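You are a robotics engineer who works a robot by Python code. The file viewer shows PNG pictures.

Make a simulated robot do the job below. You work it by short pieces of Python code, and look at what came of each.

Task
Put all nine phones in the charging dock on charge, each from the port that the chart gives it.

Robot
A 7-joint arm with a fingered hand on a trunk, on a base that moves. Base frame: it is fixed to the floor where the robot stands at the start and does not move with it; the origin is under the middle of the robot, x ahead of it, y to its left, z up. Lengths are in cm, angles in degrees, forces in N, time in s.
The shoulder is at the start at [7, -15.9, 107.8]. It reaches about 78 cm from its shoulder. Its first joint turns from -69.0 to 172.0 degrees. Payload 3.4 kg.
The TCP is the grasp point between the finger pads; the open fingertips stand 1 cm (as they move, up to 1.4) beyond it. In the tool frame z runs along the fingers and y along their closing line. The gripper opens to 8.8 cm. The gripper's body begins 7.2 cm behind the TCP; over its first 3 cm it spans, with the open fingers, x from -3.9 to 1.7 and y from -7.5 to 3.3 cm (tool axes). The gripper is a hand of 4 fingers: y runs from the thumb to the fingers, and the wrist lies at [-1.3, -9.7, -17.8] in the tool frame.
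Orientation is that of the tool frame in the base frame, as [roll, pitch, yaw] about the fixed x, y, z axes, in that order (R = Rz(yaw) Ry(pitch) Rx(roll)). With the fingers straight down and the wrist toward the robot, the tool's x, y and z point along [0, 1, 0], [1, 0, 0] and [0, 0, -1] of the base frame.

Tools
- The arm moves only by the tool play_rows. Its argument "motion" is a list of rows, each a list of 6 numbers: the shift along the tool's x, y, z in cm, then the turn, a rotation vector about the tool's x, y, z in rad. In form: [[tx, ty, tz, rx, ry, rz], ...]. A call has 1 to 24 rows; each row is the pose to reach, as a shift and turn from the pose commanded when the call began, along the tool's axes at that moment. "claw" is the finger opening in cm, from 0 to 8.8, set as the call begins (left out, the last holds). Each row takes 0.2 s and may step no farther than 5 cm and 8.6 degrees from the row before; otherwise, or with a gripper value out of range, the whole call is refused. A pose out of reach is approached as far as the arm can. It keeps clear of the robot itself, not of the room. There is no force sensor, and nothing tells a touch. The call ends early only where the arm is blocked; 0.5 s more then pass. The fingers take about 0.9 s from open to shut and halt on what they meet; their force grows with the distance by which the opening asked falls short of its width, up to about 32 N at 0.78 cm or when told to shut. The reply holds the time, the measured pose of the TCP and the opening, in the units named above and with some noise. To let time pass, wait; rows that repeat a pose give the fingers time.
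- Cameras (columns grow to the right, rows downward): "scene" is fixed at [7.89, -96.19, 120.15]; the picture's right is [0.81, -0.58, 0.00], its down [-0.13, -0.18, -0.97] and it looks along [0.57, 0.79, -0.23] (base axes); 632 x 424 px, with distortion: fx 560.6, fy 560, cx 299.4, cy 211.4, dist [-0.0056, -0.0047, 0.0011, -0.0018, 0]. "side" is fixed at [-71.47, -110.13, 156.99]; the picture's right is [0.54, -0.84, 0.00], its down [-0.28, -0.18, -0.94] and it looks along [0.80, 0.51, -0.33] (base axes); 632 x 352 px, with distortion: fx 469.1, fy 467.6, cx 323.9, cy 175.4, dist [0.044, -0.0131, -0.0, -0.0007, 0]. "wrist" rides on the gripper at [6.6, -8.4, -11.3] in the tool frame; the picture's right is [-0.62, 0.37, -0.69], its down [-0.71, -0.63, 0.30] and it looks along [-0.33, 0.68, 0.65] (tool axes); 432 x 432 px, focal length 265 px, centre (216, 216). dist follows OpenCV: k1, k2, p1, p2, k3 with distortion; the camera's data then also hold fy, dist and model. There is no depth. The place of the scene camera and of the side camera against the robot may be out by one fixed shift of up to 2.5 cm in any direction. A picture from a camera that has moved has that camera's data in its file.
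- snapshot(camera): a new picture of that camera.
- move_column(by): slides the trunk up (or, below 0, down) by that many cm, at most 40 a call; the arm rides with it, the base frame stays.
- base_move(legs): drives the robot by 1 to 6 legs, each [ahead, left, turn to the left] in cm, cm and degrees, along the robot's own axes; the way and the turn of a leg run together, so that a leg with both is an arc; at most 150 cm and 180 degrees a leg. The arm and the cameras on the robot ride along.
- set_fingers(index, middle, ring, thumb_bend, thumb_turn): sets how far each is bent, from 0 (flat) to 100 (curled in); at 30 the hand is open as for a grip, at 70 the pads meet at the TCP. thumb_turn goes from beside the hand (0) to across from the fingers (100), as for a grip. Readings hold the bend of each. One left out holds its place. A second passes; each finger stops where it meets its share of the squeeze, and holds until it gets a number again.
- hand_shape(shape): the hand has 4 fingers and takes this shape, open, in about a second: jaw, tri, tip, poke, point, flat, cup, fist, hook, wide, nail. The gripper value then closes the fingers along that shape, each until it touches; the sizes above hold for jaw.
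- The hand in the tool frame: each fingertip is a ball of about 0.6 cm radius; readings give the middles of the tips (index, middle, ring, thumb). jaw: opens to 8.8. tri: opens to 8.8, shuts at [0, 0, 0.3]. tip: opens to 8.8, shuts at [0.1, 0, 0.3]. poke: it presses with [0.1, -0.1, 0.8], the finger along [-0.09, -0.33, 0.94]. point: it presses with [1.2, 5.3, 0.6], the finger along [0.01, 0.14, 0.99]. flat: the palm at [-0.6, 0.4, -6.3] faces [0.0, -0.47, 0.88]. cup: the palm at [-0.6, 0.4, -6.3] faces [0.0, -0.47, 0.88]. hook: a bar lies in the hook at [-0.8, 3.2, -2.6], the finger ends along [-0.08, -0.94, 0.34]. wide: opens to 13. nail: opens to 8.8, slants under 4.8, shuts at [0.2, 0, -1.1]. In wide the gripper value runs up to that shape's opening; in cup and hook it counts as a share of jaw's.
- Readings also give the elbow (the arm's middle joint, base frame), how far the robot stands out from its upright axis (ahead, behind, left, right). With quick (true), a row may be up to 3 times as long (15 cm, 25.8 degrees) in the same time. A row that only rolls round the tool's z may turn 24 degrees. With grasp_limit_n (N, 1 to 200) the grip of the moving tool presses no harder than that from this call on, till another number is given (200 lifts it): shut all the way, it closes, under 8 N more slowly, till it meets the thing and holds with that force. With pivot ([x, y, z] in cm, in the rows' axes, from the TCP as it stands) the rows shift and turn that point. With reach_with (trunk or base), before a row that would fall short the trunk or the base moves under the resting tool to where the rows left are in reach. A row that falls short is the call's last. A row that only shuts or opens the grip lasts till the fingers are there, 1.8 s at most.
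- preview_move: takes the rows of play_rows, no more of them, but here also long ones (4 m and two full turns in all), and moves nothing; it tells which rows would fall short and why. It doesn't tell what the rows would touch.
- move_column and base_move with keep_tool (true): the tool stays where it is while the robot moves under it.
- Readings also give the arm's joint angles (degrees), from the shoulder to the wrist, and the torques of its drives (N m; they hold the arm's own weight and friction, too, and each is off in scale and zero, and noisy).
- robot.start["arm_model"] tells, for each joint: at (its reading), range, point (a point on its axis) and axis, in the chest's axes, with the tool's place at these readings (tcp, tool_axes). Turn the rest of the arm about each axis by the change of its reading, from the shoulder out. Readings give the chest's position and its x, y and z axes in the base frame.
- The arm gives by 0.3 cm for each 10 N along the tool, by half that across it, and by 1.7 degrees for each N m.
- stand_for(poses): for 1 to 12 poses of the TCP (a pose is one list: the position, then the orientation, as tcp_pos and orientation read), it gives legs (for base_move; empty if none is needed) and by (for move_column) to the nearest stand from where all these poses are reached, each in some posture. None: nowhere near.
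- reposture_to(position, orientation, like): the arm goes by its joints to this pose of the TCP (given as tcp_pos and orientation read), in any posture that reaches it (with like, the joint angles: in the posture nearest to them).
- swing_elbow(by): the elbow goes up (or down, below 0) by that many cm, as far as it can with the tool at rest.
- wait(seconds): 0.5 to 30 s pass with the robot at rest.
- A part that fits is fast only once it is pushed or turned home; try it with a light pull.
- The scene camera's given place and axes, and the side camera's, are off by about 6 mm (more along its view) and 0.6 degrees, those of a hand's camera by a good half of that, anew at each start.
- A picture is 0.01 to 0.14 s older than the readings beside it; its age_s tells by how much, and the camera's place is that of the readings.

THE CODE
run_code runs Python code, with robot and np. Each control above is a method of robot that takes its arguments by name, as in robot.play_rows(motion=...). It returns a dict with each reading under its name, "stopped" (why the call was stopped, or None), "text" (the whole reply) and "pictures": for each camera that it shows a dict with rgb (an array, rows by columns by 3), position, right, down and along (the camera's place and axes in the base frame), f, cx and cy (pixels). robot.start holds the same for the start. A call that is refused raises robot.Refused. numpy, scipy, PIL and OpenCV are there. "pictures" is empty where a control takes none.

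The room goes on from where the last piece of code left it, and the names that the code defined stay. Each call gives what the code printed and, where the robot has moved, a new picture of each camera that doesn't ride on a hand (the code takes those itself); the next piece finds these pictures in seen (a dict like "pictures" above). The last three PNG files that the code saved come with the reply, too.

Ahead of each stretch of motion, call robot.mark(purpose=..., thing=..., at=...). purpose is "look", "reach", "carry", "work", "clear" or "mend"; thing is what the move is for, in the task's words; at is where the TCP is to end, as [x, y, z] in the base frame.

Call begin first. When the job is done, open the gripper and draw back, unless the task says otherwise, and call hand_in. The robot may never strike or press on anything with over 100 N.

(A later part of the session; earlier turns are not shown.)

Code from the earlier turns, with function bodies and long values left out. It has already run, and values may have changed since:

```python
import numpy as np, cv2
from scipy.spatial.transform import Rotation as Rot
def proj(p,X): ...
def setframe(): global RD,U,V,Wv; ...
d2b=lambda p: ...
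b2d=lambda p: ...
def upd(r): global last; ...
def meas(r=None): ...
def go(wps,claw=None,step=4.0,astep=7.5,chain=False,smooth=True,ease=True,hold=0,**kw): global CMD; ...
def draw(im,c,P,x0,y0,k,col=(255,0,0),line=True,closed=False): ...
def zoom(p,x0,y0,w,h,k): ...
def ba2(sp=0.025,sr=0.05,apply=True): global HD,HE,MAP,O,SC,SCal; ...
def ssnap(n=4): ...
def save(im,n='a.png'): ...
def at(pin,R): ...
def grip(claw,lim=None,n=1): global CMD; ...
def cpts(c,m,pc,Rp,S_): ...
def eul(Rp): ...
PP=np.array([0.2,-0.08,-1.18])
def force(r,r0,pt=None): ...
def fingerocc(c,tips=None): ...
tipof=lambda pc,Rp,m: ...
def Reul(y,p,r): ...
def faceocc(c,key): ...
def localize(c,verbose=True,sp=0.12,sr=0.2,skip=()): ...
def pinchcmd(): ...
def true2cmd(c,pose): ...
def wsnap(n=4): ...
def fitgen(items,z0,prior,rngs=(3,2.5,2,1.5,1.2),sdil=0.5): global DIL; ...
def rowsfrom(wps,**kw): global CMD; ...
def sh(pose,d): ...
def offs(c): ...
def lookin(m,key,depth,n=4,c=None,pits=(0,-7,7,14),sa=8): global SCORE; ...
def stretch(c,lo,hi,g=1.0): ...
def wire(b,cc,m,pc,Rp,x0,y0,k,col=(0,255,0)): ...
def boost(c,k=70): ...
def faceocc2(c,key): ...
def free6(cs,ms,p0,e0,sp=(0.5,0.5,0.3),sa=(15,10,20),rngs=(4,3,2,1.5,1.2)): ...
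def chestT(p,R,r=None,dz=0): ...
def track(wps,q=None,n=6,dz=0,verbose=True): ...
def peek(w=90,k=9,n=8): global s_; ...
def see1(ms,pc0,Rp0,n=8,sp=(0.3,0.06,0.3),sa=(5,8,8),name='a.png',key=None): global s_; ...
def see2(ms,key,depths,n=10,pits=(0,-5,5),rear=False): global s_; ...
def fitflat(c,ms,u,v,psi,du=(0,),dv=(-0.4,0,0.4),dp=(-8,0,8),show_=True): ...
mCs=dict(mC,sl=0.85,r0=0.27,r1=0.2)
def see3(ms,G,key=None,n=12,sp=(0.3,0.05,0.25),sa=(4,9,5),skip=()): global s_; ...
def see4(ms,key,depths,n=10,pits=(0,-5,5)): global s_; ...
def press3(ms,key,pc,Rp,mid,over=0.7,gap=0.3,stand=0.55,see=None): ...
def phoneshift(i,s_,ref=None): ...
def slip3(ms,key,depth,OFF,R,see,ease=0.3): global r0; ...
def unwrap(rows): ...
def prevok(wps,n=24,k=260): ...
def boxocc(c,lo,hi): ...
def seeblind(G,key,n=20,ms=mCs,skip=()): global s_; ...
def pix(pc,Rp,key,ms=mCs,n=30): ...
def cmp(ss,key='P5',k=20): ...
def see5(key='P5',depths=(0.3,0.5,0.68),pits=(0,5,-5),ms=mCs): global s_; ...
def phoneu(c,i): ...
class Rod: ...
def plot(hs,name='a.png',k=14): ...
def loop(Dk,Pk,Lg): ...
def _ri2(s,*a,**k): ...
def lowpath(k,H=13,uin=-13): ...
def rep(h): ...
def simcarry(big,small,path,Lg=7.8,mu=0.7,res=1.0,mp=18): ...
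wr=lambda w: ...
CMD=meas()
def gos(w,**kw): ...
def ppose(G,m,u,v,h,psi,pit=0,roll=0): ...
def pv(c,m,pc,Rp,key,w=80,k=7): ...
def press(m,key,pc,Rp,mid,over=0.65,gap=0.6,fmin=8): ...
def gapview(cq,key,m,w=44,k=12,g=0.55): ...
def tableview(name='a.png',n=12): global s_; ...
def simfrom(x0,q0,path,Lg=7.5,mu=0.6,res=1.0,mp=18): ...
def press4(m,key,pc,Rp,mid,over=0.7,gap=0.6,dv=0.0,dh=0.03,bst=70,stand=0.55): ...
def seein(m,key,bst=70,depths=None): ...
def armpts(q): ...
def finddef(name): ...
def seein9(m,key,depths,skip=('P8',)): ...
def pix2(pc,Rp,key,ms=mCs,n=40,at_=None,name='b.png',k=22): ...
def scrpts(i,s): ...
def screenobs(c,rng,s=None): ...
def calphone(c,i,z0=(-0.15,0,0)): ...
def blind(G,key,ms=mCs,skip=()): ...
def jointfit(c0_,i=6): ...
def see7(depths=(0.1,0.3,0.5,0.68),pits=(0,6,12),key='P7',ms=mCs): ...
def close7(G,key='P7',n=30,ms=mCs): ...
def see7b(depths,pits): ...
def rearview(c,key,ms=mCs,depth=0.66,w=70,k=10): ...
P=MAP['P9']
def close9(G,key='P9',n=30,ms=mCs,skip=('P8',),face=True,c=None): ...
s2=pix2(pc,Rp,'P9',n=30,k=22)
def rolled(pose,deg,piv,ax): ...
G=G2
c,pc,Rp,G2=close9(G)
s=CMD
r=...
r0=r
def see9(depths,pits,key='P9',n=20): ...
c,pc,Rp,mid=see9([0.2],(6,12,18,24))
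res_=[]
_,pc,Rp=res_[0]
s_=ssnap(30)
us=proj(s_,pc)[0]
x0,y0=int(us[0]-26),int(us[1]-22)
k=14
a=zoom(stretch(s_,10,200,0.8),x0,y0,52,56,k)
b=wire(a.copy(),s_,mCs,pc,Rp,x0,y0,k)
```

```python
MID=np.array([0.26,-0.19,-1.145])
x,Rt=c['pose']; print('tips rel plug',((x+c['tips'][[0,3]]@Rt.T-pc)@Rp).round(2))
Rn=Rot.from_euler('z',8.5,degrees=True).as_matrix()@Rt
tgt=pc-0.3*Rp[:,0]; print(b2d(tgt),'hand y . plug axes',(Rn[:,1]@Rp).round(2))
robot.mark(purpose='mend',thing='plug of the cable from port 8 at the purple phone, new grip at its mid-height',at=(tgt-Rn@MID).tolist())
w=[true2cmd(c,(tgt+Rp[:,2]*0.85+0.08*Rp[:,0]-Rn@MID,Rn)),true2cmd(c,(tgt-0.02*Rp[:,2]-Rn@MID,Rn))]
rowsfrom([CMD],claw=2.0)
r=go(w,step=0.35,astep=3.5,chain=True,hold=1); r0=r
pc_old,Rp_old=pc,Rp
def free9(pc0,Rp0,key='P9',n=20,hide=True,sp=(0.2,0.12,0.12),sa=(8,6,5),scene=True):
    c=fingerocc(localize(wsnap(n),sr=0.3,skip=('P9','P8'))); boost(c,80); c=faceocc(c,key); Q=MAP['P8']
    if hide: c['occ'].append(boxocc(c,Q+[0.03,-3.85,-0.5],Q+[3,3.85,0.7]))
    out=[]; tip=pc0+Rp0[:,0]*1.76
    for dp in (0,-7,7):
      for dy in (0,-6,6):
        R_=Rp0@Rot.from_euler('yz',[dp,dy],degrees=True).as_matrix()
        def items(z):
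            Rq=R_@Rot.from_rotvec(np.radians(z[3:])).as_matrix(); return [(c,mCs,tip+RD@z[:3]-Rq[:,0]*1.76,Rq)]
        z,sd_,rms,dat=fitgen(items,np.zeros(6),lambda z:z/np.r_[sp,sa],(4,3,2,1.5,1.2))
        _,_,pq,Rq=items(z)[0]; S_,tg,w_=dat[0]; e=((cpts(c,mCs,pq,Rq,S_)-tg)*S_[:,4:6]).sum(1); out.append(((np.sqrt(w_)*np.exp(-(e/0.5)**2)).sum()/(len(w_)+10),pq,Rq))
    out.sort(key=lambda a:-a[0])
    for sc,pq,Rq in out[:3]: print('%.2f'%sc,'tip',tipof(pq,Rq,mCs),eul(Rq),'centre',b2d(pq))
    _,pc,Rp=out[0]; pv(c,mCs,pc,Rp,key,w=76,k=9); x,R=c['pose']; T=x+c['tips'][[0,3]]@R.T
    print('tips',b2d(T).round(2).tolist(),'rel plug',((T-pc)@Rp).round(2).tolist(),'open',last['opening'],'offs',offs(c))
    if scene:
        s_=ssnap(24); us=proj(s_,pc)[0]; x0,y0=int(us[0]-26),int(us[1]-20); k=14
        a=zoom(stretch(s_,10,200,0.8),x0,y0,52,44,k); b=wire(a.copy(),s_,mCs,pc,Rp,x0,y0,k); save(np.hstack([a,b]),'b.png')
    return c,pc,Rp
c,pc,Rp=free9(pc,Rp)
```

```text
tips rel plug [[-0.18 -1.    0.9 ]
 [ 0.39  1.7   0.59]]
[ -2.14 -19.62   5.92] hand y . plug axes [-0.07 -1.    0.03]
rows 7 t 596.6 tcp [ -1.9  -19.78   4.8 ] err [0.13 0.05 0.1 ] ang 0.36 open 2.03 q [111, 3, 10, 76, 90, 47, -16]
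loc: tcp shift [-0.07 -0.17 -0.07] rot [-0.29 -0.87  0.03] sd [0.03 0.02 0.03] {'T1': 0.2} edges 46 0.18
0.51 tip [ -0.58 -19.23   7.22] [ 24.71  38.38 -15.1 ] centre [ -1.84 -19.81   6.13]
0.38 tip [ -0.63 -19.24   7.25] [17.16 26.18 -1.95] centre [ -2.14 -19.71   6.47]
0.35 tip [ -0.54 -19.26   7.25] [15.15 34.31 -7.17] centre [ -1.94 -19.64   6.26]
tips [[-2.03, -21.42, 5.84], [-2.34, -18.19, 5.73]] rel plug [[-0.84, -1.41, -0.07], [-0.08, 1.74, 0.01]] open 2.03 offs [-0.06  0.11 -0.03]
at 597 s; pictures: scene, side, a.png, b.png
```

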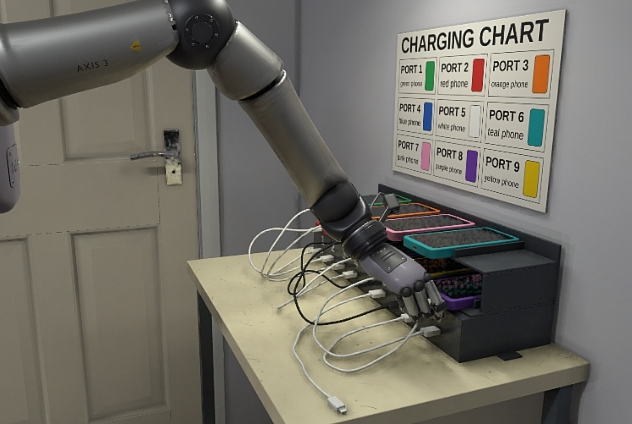

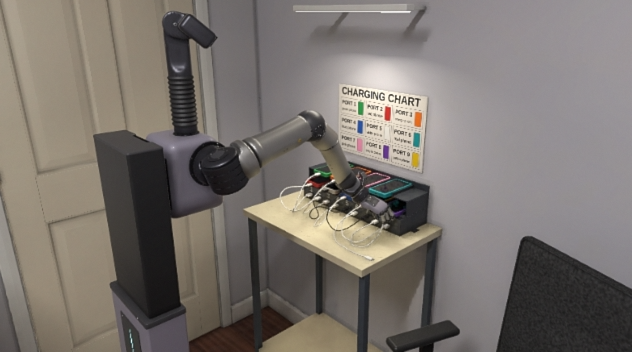

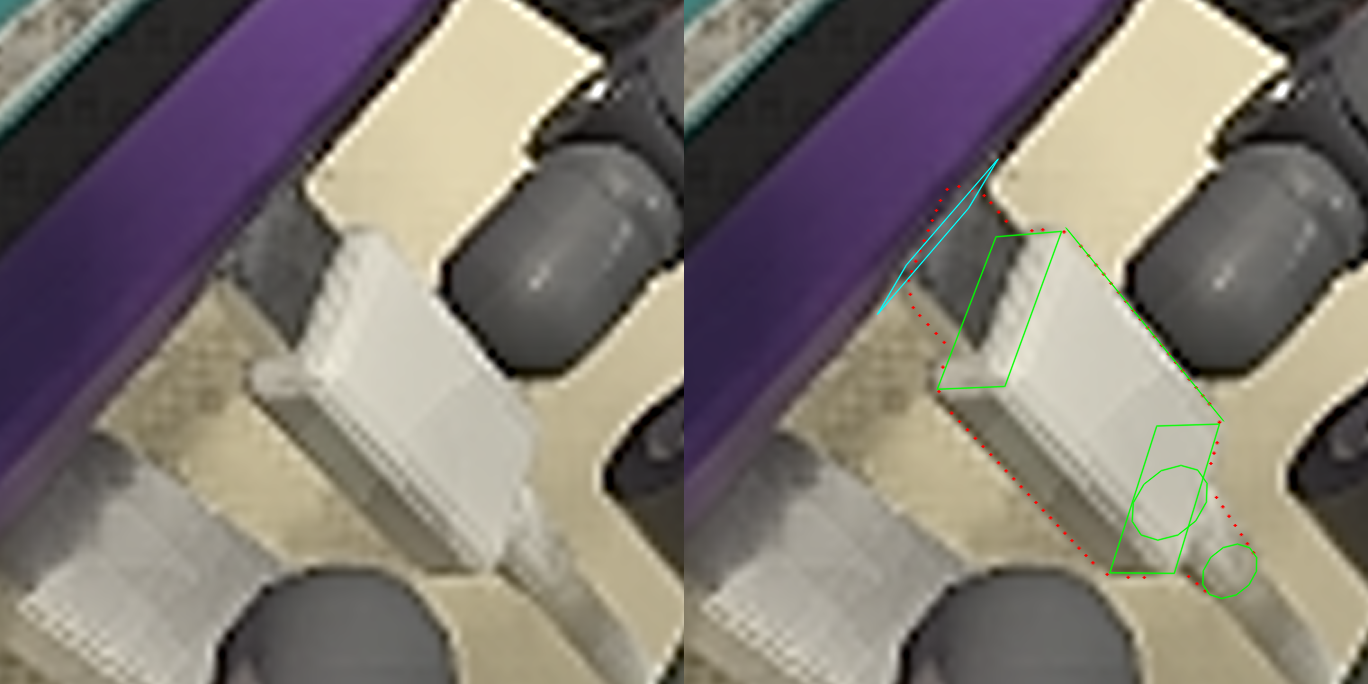

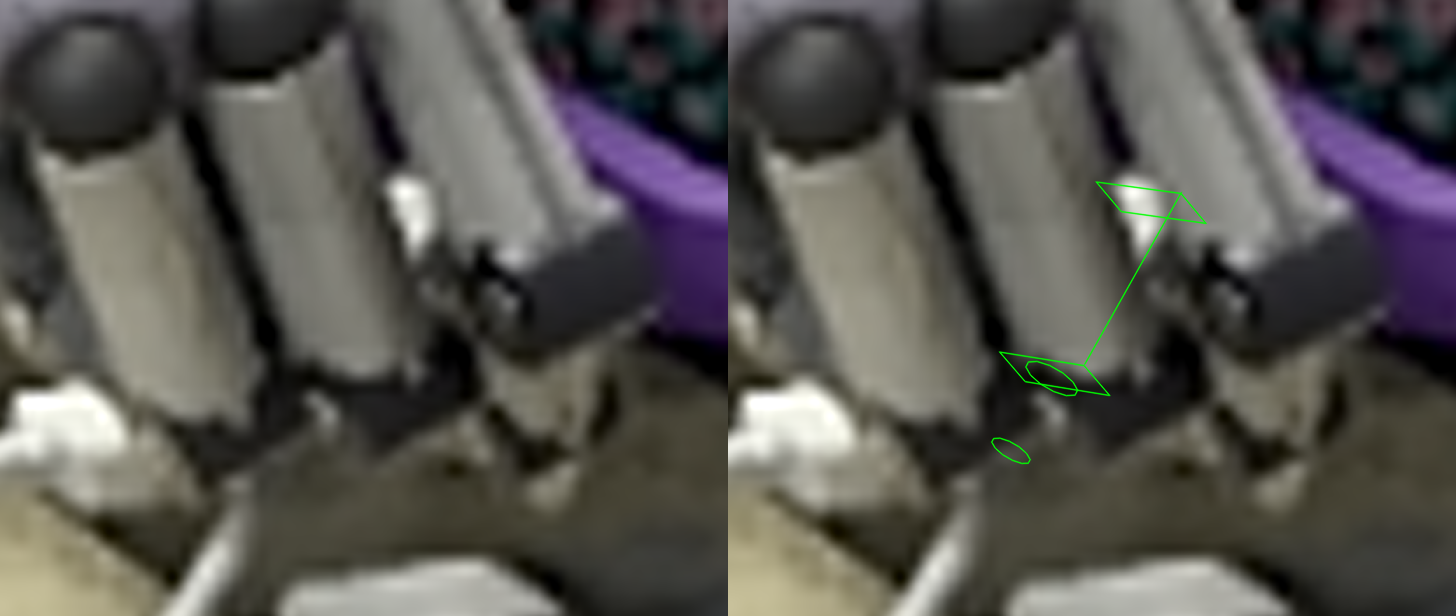

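```python
x,Rt=c['pose']; Rn=Rot.from_euler('z',4,degrees=True).as_matrix()@Rt
tgt=pc-0.33*Rp[:,0]+0.06*Rp[:,1]-0.02*Rp[:,2]; print(b2d(tgt),b2d(x+Rt@MID))
r=go([true2cmd(c,(tgt-Rn@MID,Rn))],step=0.25,astep=3,chain=True); r0=r
r=grip(0,5,n=3); print(force(r,r0,PP)[0])
Rq=np.array(Rp); yh=-meas()[1][:,1]; xq=Rq[:,0]-yh*(Rq[:,0]@yh); xq/=np.linalg.norm(xq); Rq=np.array([xq,yh,np.cross(xq,yh)]).T
c,pc,Rp=free9(tgt+0.33*xq,Rq,sp=(0.25,0.2,0.2))
```

```text
[ -2.07 -19.86   5.9 ] [ -2.24 -19.7    5.86]
rows 2 t 597.3 tcp [ -1.54 -19.98   4.78] err [ 0.31 -0.02  0.05] ang 0.18 open 2.03 q [112, 3, 9, 78, 86, 43, -16]
grip t 598.9 None open 0.77 tips [0.33, 0.8, -1.12] [0.21, -1.28, -1.23] dock [[-1.54, -20.68, 5.98], [-2.06, -18.66, 5.9]]
[ 0.76 -0.46 -0.58]
loc: tcp shift [-0.24 -0.06 -0.03] rot [-0.14 -0.67 -0.01] sd [0.03 0.03 0.03] {'T1': 0.3} edges 52 0.23
0.48 tip [ -0.62 -19.38   7.12] [20.58 39.21 -7.72] centre [ -1.89 -19.86   6.01]
0.44 tip [ -0.53 -19.34   7.1 ] [ 19.94  38.04 -11.75] centre [ -1.83 -19.81   6.01]
0.43 tip [ -0.61 -19.3    7.09] [ 24.22  39.97 -17.76] centre [ -1.84 -19.86   5.96]
tips [[-1.78, -20.73, 5.96], [-2.29, -18.7, 5.86]] rel plug [[-0.18, -0.85, -0.02], [-0.06, 1.23, 0.03]] open 0.77 offs [-0.11  0.02 -0.02]
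at 599 s; pictures: scene, side, a.png, b.png
```

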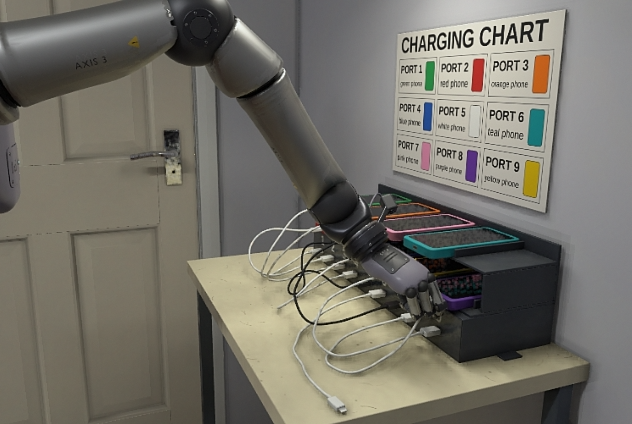

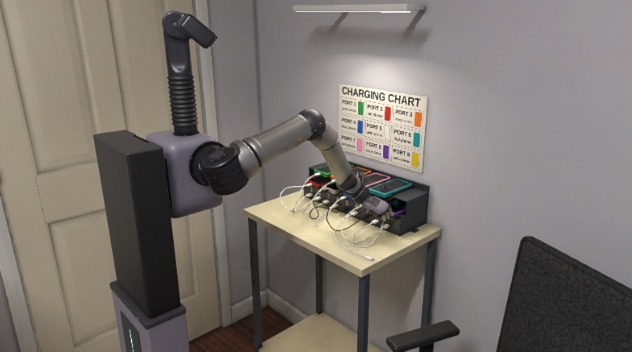

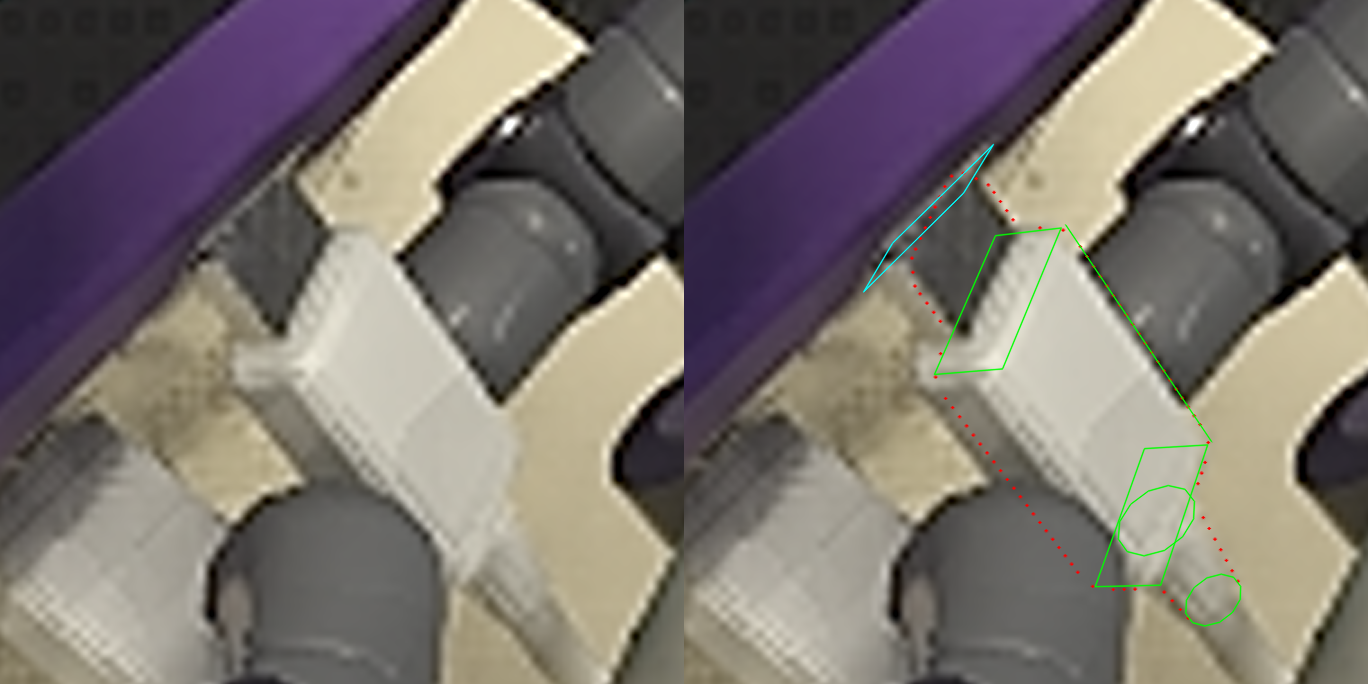

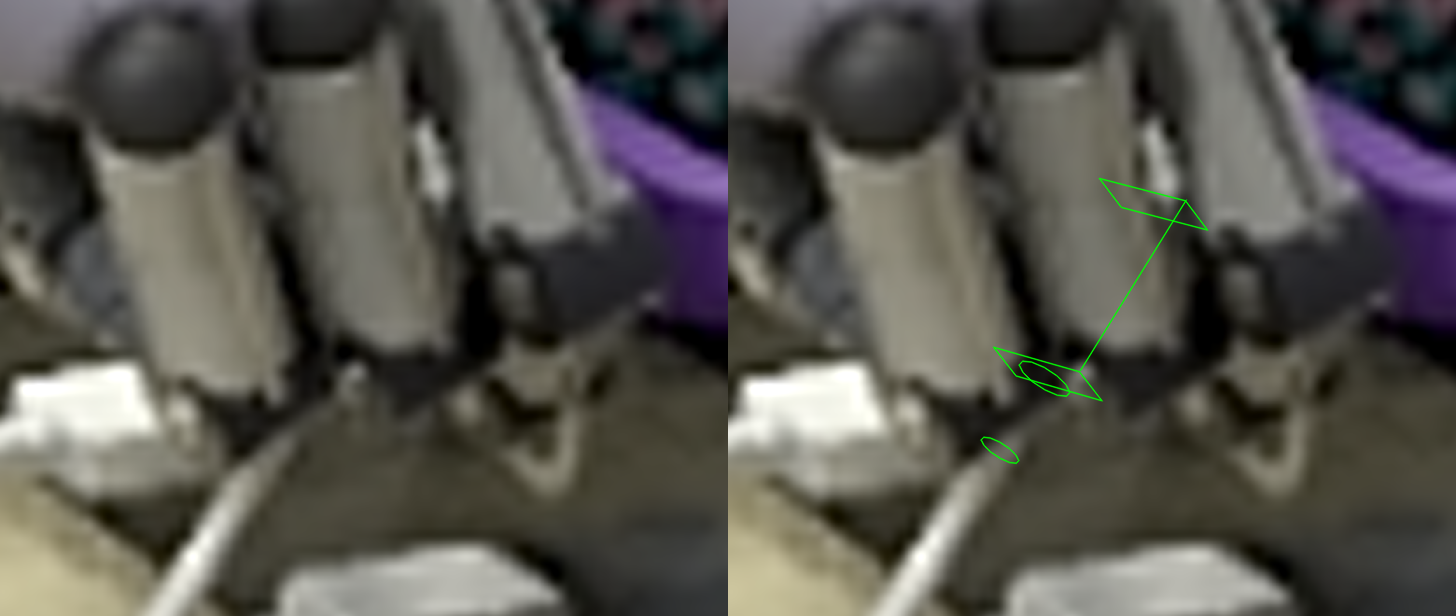

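```python
def fit9(c,tip0,R0s,stip=(0.1,0.08,0.08),sa=(6,8,8),sy=0.05,y0=0.04,show=True,key='P9',ms=mCs):
    x,R=c['pose']; T=x+c['tips'][[0,3]]@R.T; m_=T.mean(0); out=[]; Lh=ms['L']/2+ms['l']
    for R_ in R0s:
      for off in ([0,0,0],[0,0.08,-0.07],[0,-0.08,0.07]):
        def items(z):
            Rq=R_@Rot.from_rotvec(np.radians(z[3:])).as_matrix(); return [(c,ms,d2b(tip0)+RD@z[:3]-Rq[:,0]*Lh,Rq)]
        def prior(z):
            _,_,pq,Rq=items(z)[0]; return np.r_[z/np.r_[stip,sa],((m_-pq)@Rq[:,1]-y0)/sy]
        z,sd_,rms,dat=fitgen(items,np.r_[off,0,0,0],prior,(3,2,1.5,1.2))
        _,_,pq,Rq=items(z)[0]; S_,tg,w_=dat[0]; e=((cpts(c,ms,pq,Rq,S_)-tg)*S_[:,4:6]).sum(1); out.append(((np.sqrt(w_)*np.exp(-(e/0.5)**2)).sum()/(len(w_)+10),pq,Rq))
    out.sort(key=lambda a:-a[0])
    for sc,pq,Rq in out[:4]: print('%.2f'%sc,'tip',tipof(pq,Rq,ms),eul(Rq),'tips rel',((T-pq)@Rq).round(2).tolist())
    _,pc,Rp=out[0]
    if show: pv(c,ms,pc,Rp,key,w=76,k=9)
    return pc,Rp
pc,Rp=fit9(c,P+[0.03,0,0],[Reul(y,p_,r_) for y,p_,r_ in((20,39,-10),(15,35,-8),(24,43,-14),(16,42,-6),(22,35,-14))])
print(eul(np.array([c['pose'][1][:,0],-c['pose'][1][:,1],-c['pose'][1][:,2]]).T))
```

```text
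0.53 tip [ -0.58 -19.19   7.26] [ 21.39  39.31 -11.91] tips rel [[-0.36, -0.98, -0.15], [-0.21, 1.09, 0.04]]
0.51 tip [ -0.58 -19.2    7.27] [ 20.93  39.24 -11.16] tips rel [[-0.36, -0.99, -0.15], [-0.22, 1.09, 0.02]]
0.50 tip [ -0.58 -19.2    7.26] [ 20.74  39.15 -10.47] tips rel [[-0.35, -0.99, -0.13], [-0.23, 1.09, 0.02]]
0.49 tip [ -0.57 -19.21   7.26] [ 20.25  38.83 -10.5 ] tips rel [[-0.35, -0.99, -0.15], [-0.24, 1.08, 0.01]]
[11.59 24.44 -4.5 ]
at 599 s; pictures: a.png
```

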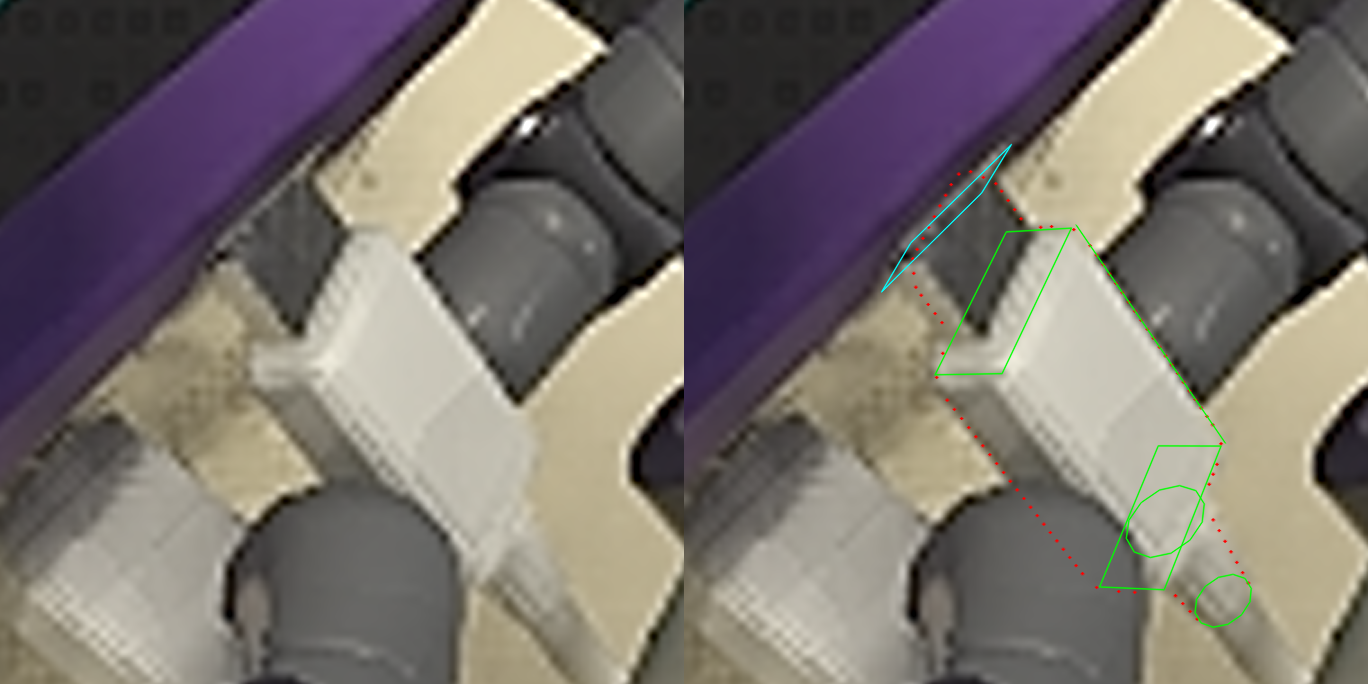

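```python
robot.mark(purpose='work',thing='plug of the cable from port 8 into the purple phone',at=at(P+[-1.7,0,0],CMD[1])[0].tolist())
def arc(c,pc,Rp,yaw,roll,dpit,d0,d1,n,tilt=0,ms=mCs):
    x,Rt=c['pose']; T=x+c['tips'][[0,3]]@Rt.T; m_=T.mean(0); mt=c['tips'][[0,3]].mean(0); tip=d2b(tipof(pc,Rp,ms)); a=tip-m_; ax=T[1]-T[0]; ax/=np.linalg.norm(ax); w=[]
    for i in range(1,n+1):
        f=i/n; fr=min(1,f*1.6); dR=Rot.from_rotvec(U*np.radians(roll*fr)).as_matrix()@Rot.from_euler('z',yaw*fr,degrees=True).as_matrix()
        dP=Rot.from_rotvec(ax*np.radians(dpit*f)).as_matrix(); dT=Rot.from_rotvec(ax*np.radians(-tilt*f)).as_matrix()
        pin=tip+RD@(np.array(d0)+(np.array(d1)-np.array(d0))*f)-dR@dP@a; R=dR@dT@Rt; w.append(true2cmd(c,(pin-R@mt,R)))
    return w,tip+RD@np.array(d1)-dR@dP@Rp[:,0]*(ms['L']/2+ms['l']),dR@dP@Rp
w,pe,Re=arc(c,pc,Rp,-9.5,5.5,18,(0.1,0,0.0),(0.22,0,0.03),6); print(eul(Re),[b2d(x+R@MID).round(2).tolist() for x,R in w])
r=rowsfrom(w+[w[-1]]); print(force(r,r0,PP)[0],r['opening'])
def snap9(n=24):
    c=fingerocc(localize(wsnap(n),sr=0.3,skip=('P9','P8'))); boost(c,80); c=faceocc(c,'P9'); Q=MAP['P8']; c['occ'].append(boxocc(c,Q+[0.03,-3.85,-0.5],Q+[3,3.85,0.7]))
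    x,R=c['pose']; print('tips',b2d(x+c['tips'][[0,3]]@R.T).round(2).tolist(),'offs',offs(c),'cam',b2d(c['position'])); return c
c=snap9(); e_=eul(Re)
pc,Rp=fit9(c,P+[0.1,0,0.05],[Reul(e_[0],e_[1]+d,e_[2]) for d in (0,6,12,18)],stip=(0.12,0.12,0.2))
```

```text
[ 7.67 22.27 -3.74] [[-2.11, -19.66, 5.94], [-2.18, -19.57, 6.02], [-2.23, -19.47, 6.11], [-2.28, -19.41, 6.21], [-2.31, -19.41, 6.31], [-2.34, -19.42, 6.41]]
[ 0.64 -1.22 -2.56] 0.75
loc: tcp shift [-0.05 -0.06 -0.15] rot [-0.13 -0.62  0.17] sd [0.04 0.03 0.04] {'T1': 0.4} edges 28 0.11
tips [[-2.1, -20.49, 6.35], [-2.26, -18.46, 6.41]] offs [-0.15  0.08  0.04] cam [ -0.94 -11.4   18.29]
0.56 tip [ -0.55 -19.25   7.44] [ 9.34 31.77 -3.24] tips rel [[-0.29, -0.96, -0.06], [-0.11, 1.06, 0.01]]
0.46 tip [ -0.59 -19.25   7.54] [10.04 34.3  -4.6 ] tips rel [[-0.32, -0.95, -0.1], [-0.12, 1.07, -0.0]]
0.45 tip [ -0.59 -19.25   7.53] [ 9.83 34.03 -4.38] tips rel [[-0.31, -0.95, -0.1], [-0.12, 1.07, -0.01]]
0.44 tip [ -0.58 -19.26   7.53] [ 9.62 33.93 -4.26] tips rel [[-0.31, -0.96, -0.1], [-0.13, 1.07, -0.01]]
at 600 s; pictures: scene, side, a.png
```

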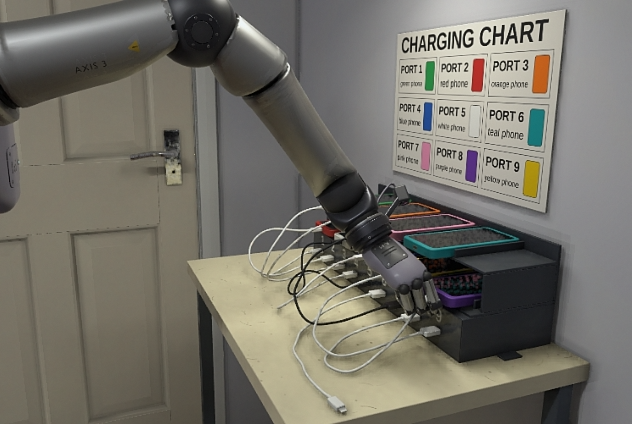

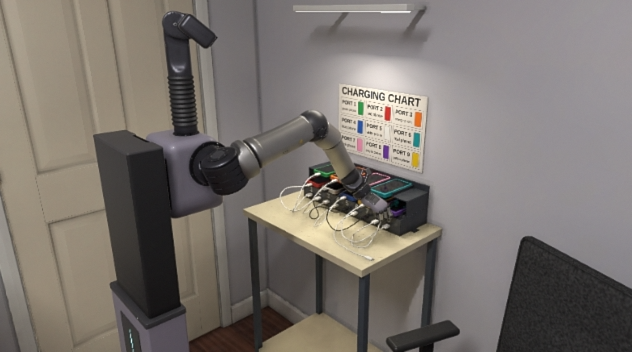

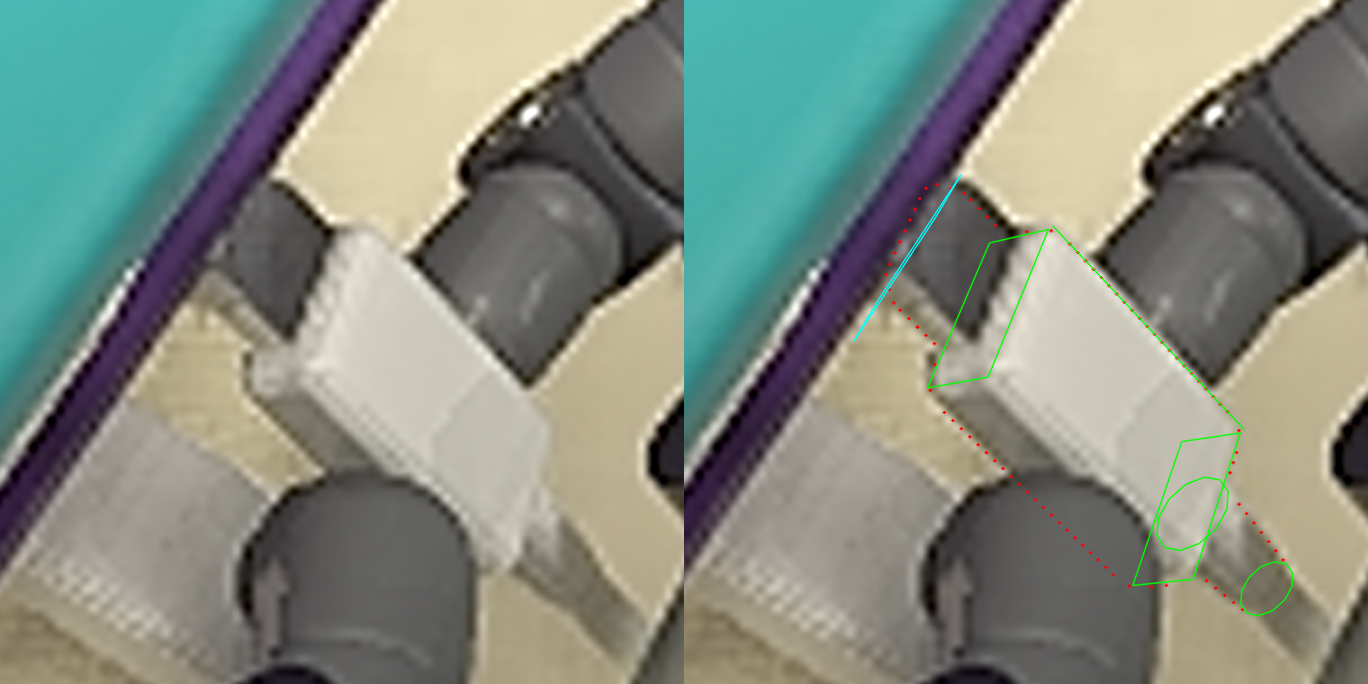

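```python
w0,_,_=arc(c,pc,Rp,-2,1,0,(0.05,0.03,-0.16),(0.16,0.03,-0.18),2)
w1=[]
p_=w0[-1]
def yawed(pose,deg,piv):
    dR=Rot.from_euler('z',deg,degrees=True).as_matrix(); return (piv+dR@(pose[0]-piv),dR@pose[1])
for f in (0.25,0.5,0.75,1): w1.append(sh(yawed(p_,-2*f,d2b(P)),np.array([-0.03,0,0.45])*f))
r0=last
r=rowsfrom(w0+w1+[w1[-1]]); print(force(r,r0,PP)[0],r['opening'])
c=snap9(); e_=eul(Rp)
pc,Rp=fit9(c,P+[0.1,0,0.05],[Reul(e_[0]-4,d,e_[2]) for d in (16,21,26,31)],stip=(0.12,0.12,0.2))
```

```text
[ 0.04 -0.55 -0.71] 0.75
loc: tcp shift [-0.02  0.11 -0.05] rot [-0.05 -0.18  0.26] sd [0.07 0.07 0.08] {'T1': 0.2} edges 18 0.09
tips [[-2.02, -20.32, 6.69], [-2.04, -18.28, 6.79]] offs [-0.18  0.06 -0.05] cam [ -0.32 -11.58  18.82]
0.22 tip [ -0.5  -19.14   7.25] [ 8.9  30.44 -5.92] tips rel [[0.02, -0.96, 0.28], [0.33, 1.05, 0.42]]
0.21 tip [ -0.53 -19.15   7.22] [ 8.95 30.74 -5.71] tips rel [[0.07, -0.96, 0.3], [0.38, 1.05, 0.43]]
0.21 tip [ -0.49 -19.16   7.22] [ 7.86 29.67 -4.86] tips rel [[0.04, -0.96, 0.29], [0.32, 1.05, 0.42]]
0.20 tip [ -0.53 -19.15   7.22] [ 8.72 30.74 -5.49] tips rel [[0.08, -0.96, 0.3], [0.37, 1.05, 0.43]]
at 602 s; pictures: scene, side, a.png
```

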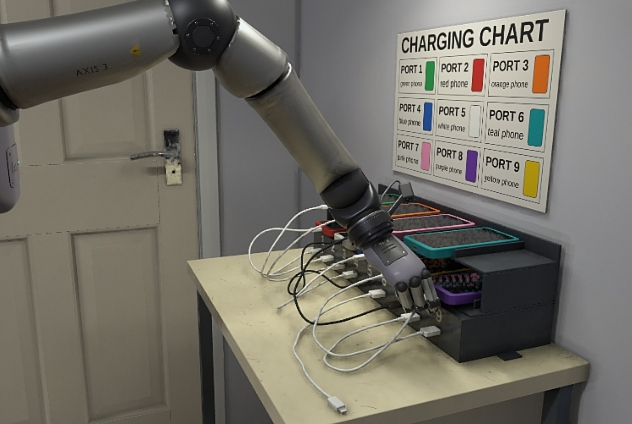

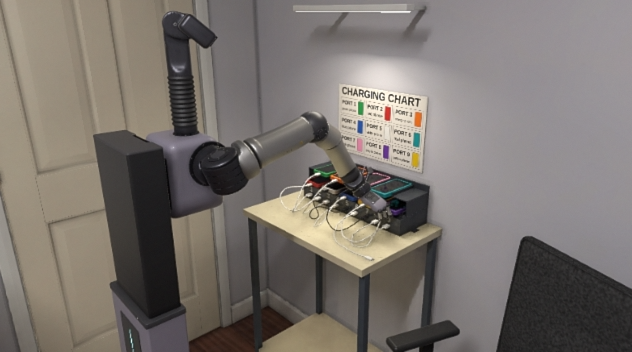

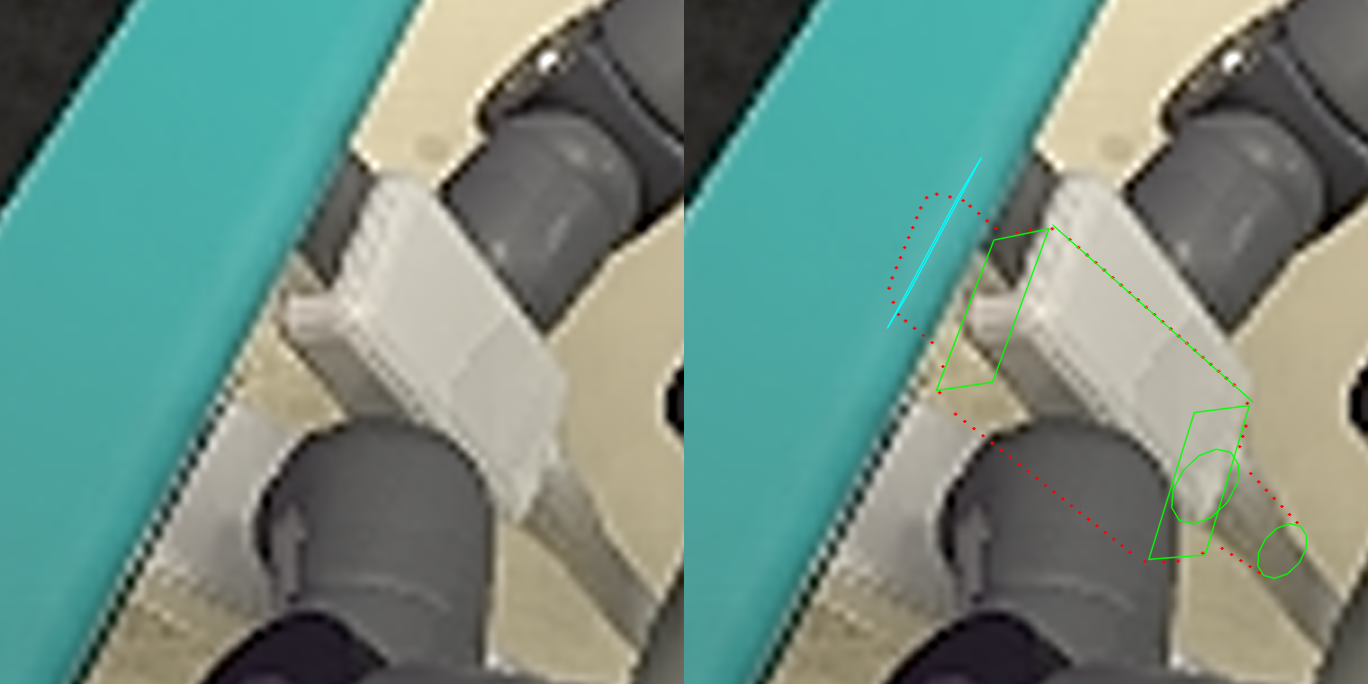

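```python
x,Rt=c['pose']; m_=b2d(x+Rt@c['tips'][[0,3]].mean(0))
best=None
for pit in (34,40,46):
    Rq=Reul(4,pit,-2); tip0=b2d(d2b(m_)+Rq[:,0]*1.9)
    print(pit,tip0); pq,Rq=fit9(c,tip0,[Rq],stip=(0.2,0.15,0.2),sa=(4,6,4),show=False)
    if pit==40: pc,Rp=pq,Rq
pv(c,mCs,pc,Rp,'P9',w=76,k=9)
print('hand',eul(np.array([Rt[:,0],-Rt[:,1],-Rt[:,2]]).T), 'cmd',pinchcmd())
s_=ssnap(30); us=proj(s_,d2b(P))[0]; x0,y0=int(us[0]-40),int(us[1]-25); k=12
a=zoom(stretch(s_,10,160,0.8),x0,y0,66,66,k); b=wire(a.copy(),s_,mCs,pc,Rp,x0,y0,k)
for hh in (6.6,): draw(b,s_,d2b(np.array([[-0.55,-22.5,hh],[-0.55,-18,hh]])),x0,y0,k,(255,0,0)); draw(b,s_,d2b(np.array([[0,-24,hh],[0,-18,hh]])),x0,y0,k,(0,255,255))
save(np.hstack([a,b]),'b.png')
```

```text
34 [ -0.46 -19.19   7.8 ]
0.56 tip [ -0.46 -19.28   7.95] [ 2.52 36.29 -0.68] tips rel [[-0.28, -0.97, -0.08], [-0.16, 1.06, -0.01]]
0.56 tip [ -0.46 -19.28   7.95] [ 2.52 36.29 -0.69] tips rel [[-0.28, -0.97, -0.08], [-0.16, 1.06, -0.01]]
0.55 tip [ -0.46 -19.27   7.95] [ 2.57 36.14 -0.51] tips rel [[-0.28, -0.97, -0.08], [-0.16, 1.06, -0.02]]
40 [ -0.58 -19.2    7.96]
0.55 tip [ -0.52 -19.22   8.03] [ 4.61 38.69 -2.2 ] tips rel [[-0.31, -0.97, -0.09], [-0.13, 1.06, -0.03]]
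0.52 tip [ -0.54 -19.21   8.04] [ 4.93 39.16 -2.11] tips rel [[-0.31, -0.97, -0.09], [-0.12, 1.06, -0.04]]
0.44 tip [ -0.59 -19.2    8.03] [ 5.64 40.14 -3.41] tips rel [[-0.28, -0.96, -0.09], [-0.08, 1.06, -0.02]]
46 [ -0.71 -19.21   8.11]
0.54 tip [ -0.6  -19.17   8.11] [ 6.87 41.3  -3.9 ] tips rel [[-0.34, -0.97, -0.11], [-0.11, 1.05, -0.04]]
0.32 tip [ -0.66 -19.2    8.07] [ 5.54 42.75 -3.33] tips rel [[-0.25, -0.98, -0.08], [-0.05, 1.05, -0.01]]
0.31 tip [ -0.65 -19.22   8.1 ] [ 5.01 46.18 -2.66] tips rel [[-0.27, -0.97, 0.03], [-0.09, 1.05, 0.08]]
hand [-4.48 24.64  2.94] cmd [ -2.29 -19.37   6.68]
at 602 s; pictures: a.png, b.png
```

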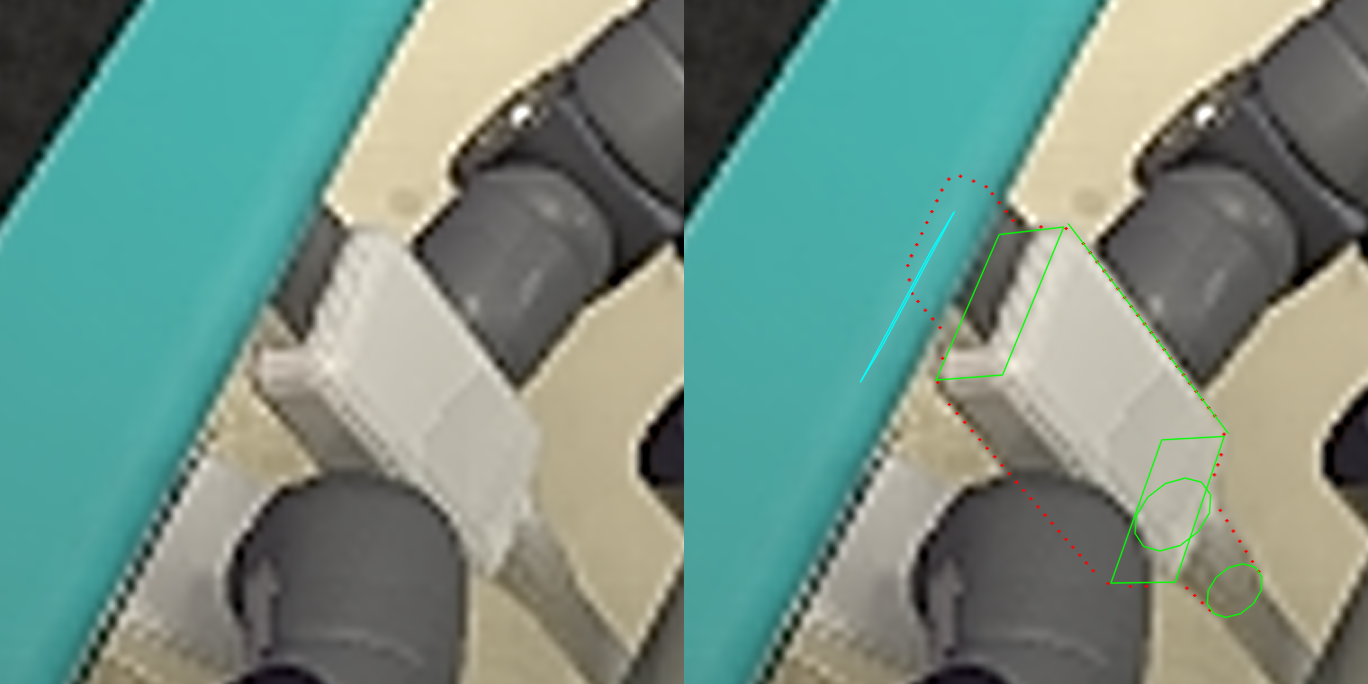

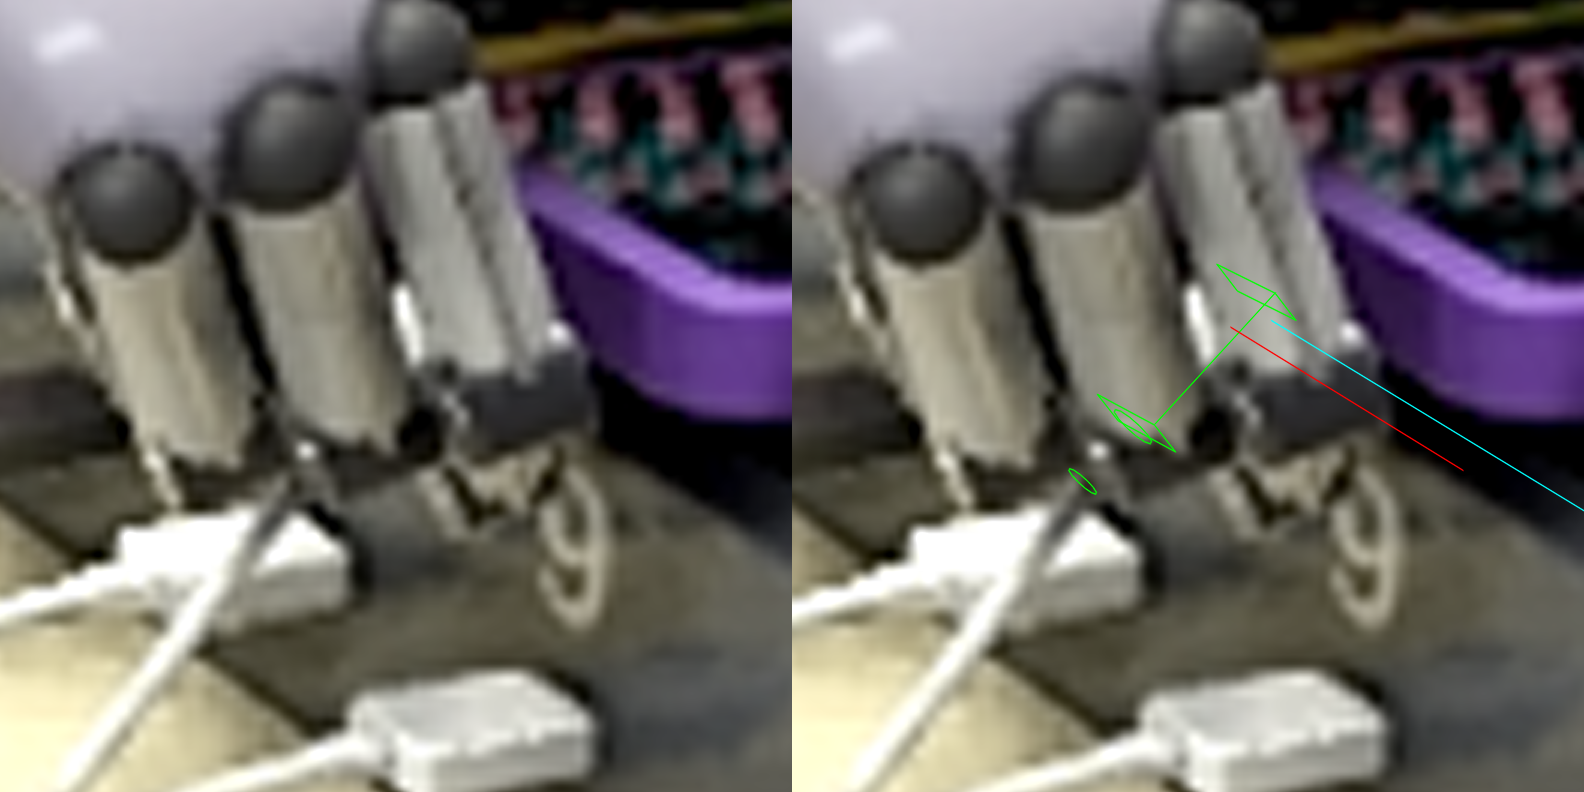

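```python
us=proj(s_,d2b(P))[0]; x0,y0=int(us[0]-20),int(us[1]-35); k=10
a=zoom(stretch(s2,10,160,0.8),x0,y0,80,60,k); b=zoom(stretch(s_,10,160,0.8),x0,y0,80,60,k)
for im in (a,b):
    for yy in range(0,600,50): cv2.line(im,(0,yy),(799,yy),(0,120,0),1)
    for xx in range(0,800,50): cv2.line(im,(xx,0),(xx,599),(0,120,0),1)
save(np.hstack([a,b]))
```

```text
at 602 s; pictures: a.png
```

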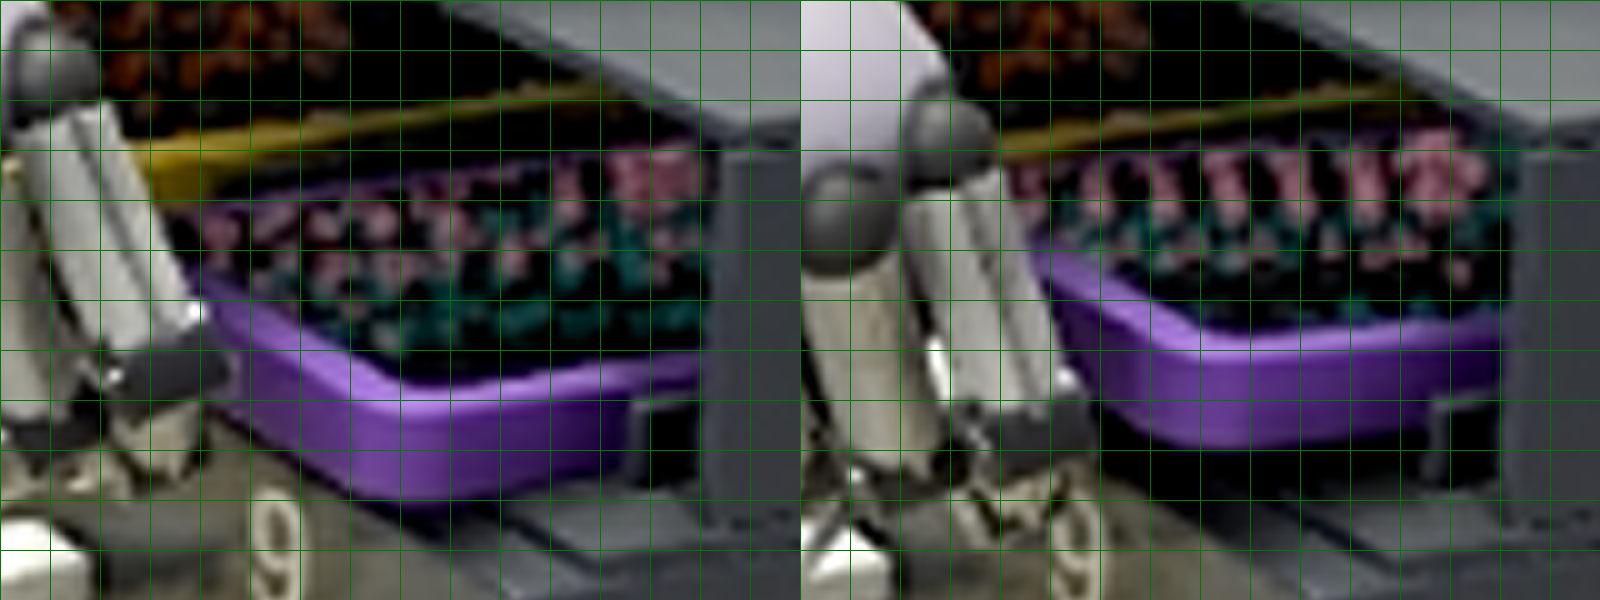

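```python
def phoneview(name='b.png',n=16):
    global s_
    s_=ssnap(n); us=proj(s_,d2b(P))[0]; x0,y0=int(us[0]-35),int(us[1]-25); k=10
    a=zoom(stretch(s2,10,160,0.8),x0,y0,80,50,k); b=zoom(stretch(s_,10,160,0.8),x0,y0,80,50,k)
    for im in (a,b):
        for yy in range(0,500,50): cv2.line(im,(0,yy),(799,yy),(0,120,0),1)
    save(np.hstack([a,b]),name)
robot.mark(purpose='mend',thing='purple phone, let down again with the plug in its socket',at=sh(CMD,[-0.15,0,-0.1])[0].tolist())
s=CMD
r=rowsfrom([sh(s,[-0.04,0,-0.04]),sh(s,[-0.09,0,-0.08]),sh(s,[-0.14,0,-0.12]),sh(s,[-0.14,0,-0.12])],claw=0,grasp_limit_n=3.5); print(force(r,r0,PP)[0],r['opening'])
c=snap9(); x,Rt=c['pose']; m_=x+Rt@c['tips'][[0,3]].mean(0)
def multi9(c,pits,yaw=3,roll=-1,L=1.95):
    x,Rt=c['pose']; m_=x+Rt@c['tips'][[0,3]].mean(0); T=x+c['tips'][[0,3]]@Rt.T; out=[]; ms=mCs; Lh=1.76
    for pit in pits:
        R_=Reul(yaw,pit,roll)
        for al in (L-0.15,L,L+0.15):
          for dz in (-0.1,0.1):
            p0=m_+R_[:,0]*(al-Lh)+R_[:,2]*dz
            items=lambda z:[(c,ms,p0+R_@z[:3],R_@Rot.from_rotvec(np.radians(z[3:])).as_matrix())]
            def prior(z):
                _,_,pq,Rq=items(z)[0]; return np.r_[z/np.array([0.25,0.2,0.2,4,8,3]),((m_-pq)@Rq[:,1]-0.04)/0.04]
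            z,sd_,rms,dat=fitgen(items,np.zeros(6),prior,(3,2,1.5,1.2))
            _,_,pq,Rq=items(z)[0]; S_,tg,w_=dat[0]; e=((cpts(c,ms,pq,Rq,S_)-tg)*S_[:,4:6]).sum(1); out.append(((np.sqrt(w_)*np.exp(-(e/0.5)**2)).sum()/(len(w_)+10),pq,Rq))
    out.sort(key=lambda a:-a[0])
    for sc,pq,Rq in out[:4]: print('%.2f'%sc,'tip',tipof(pq,Rq,ms),eul(Rq),'tips rel',((T-pq)@Rq).round(2).tolist())
    _,pc,Rp=out[0]; pv(c,ms,pc,Rp,'P9',w=76,k=9); return pc,Rp
pc,Rp=multi9(c,(16,23,30,37)); phoneview()
```

```text
[-1.31  0.32  0.88] 0.7
loc: tcp shift [-0.01 -0.03 -0.18] rot [-0.12 -0.52  0.15] sd [0.02 0.03 0.02] {'T1': 0.3} edges 28 0.08
tips [[-2.24, -20.32, 6.38], [-2.13, -18.29, 6.62]] offs [-0.12  0.07  0.  ] cam [ -0.44 -11.55  18.61]
0.54 tip [ -0.61 -19.2    7.75] [ 5.07 34.49 -2.26] tips rel [[-0.44, -0.97, -0.19], [-0.06, 1.04, -0.07]]
0.53 tip [ -0.61 -19.21   7.74] [ 4.92 34.36 -2.11] tips rel [[-0.43, -0.96, -0.18], [-0.06, 1.05, -0.07]]
0.53 tip [ -0.59 -19.21   7.73] [ 4.54 33.94 -1.93] tips rel [[-0.43, -0.97, -0.19], [-0.07, 1.04, -0.07]]
0.53 tip [ -0.6  -19.22   7.72] [ 4.62 34.02 -1.9 ] tips rel [[-0.42, -0.96, -0.18], [-0.06, 1.05, -0.06]]
at 603 s; pictures: scene, side, a.png, b.png
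```

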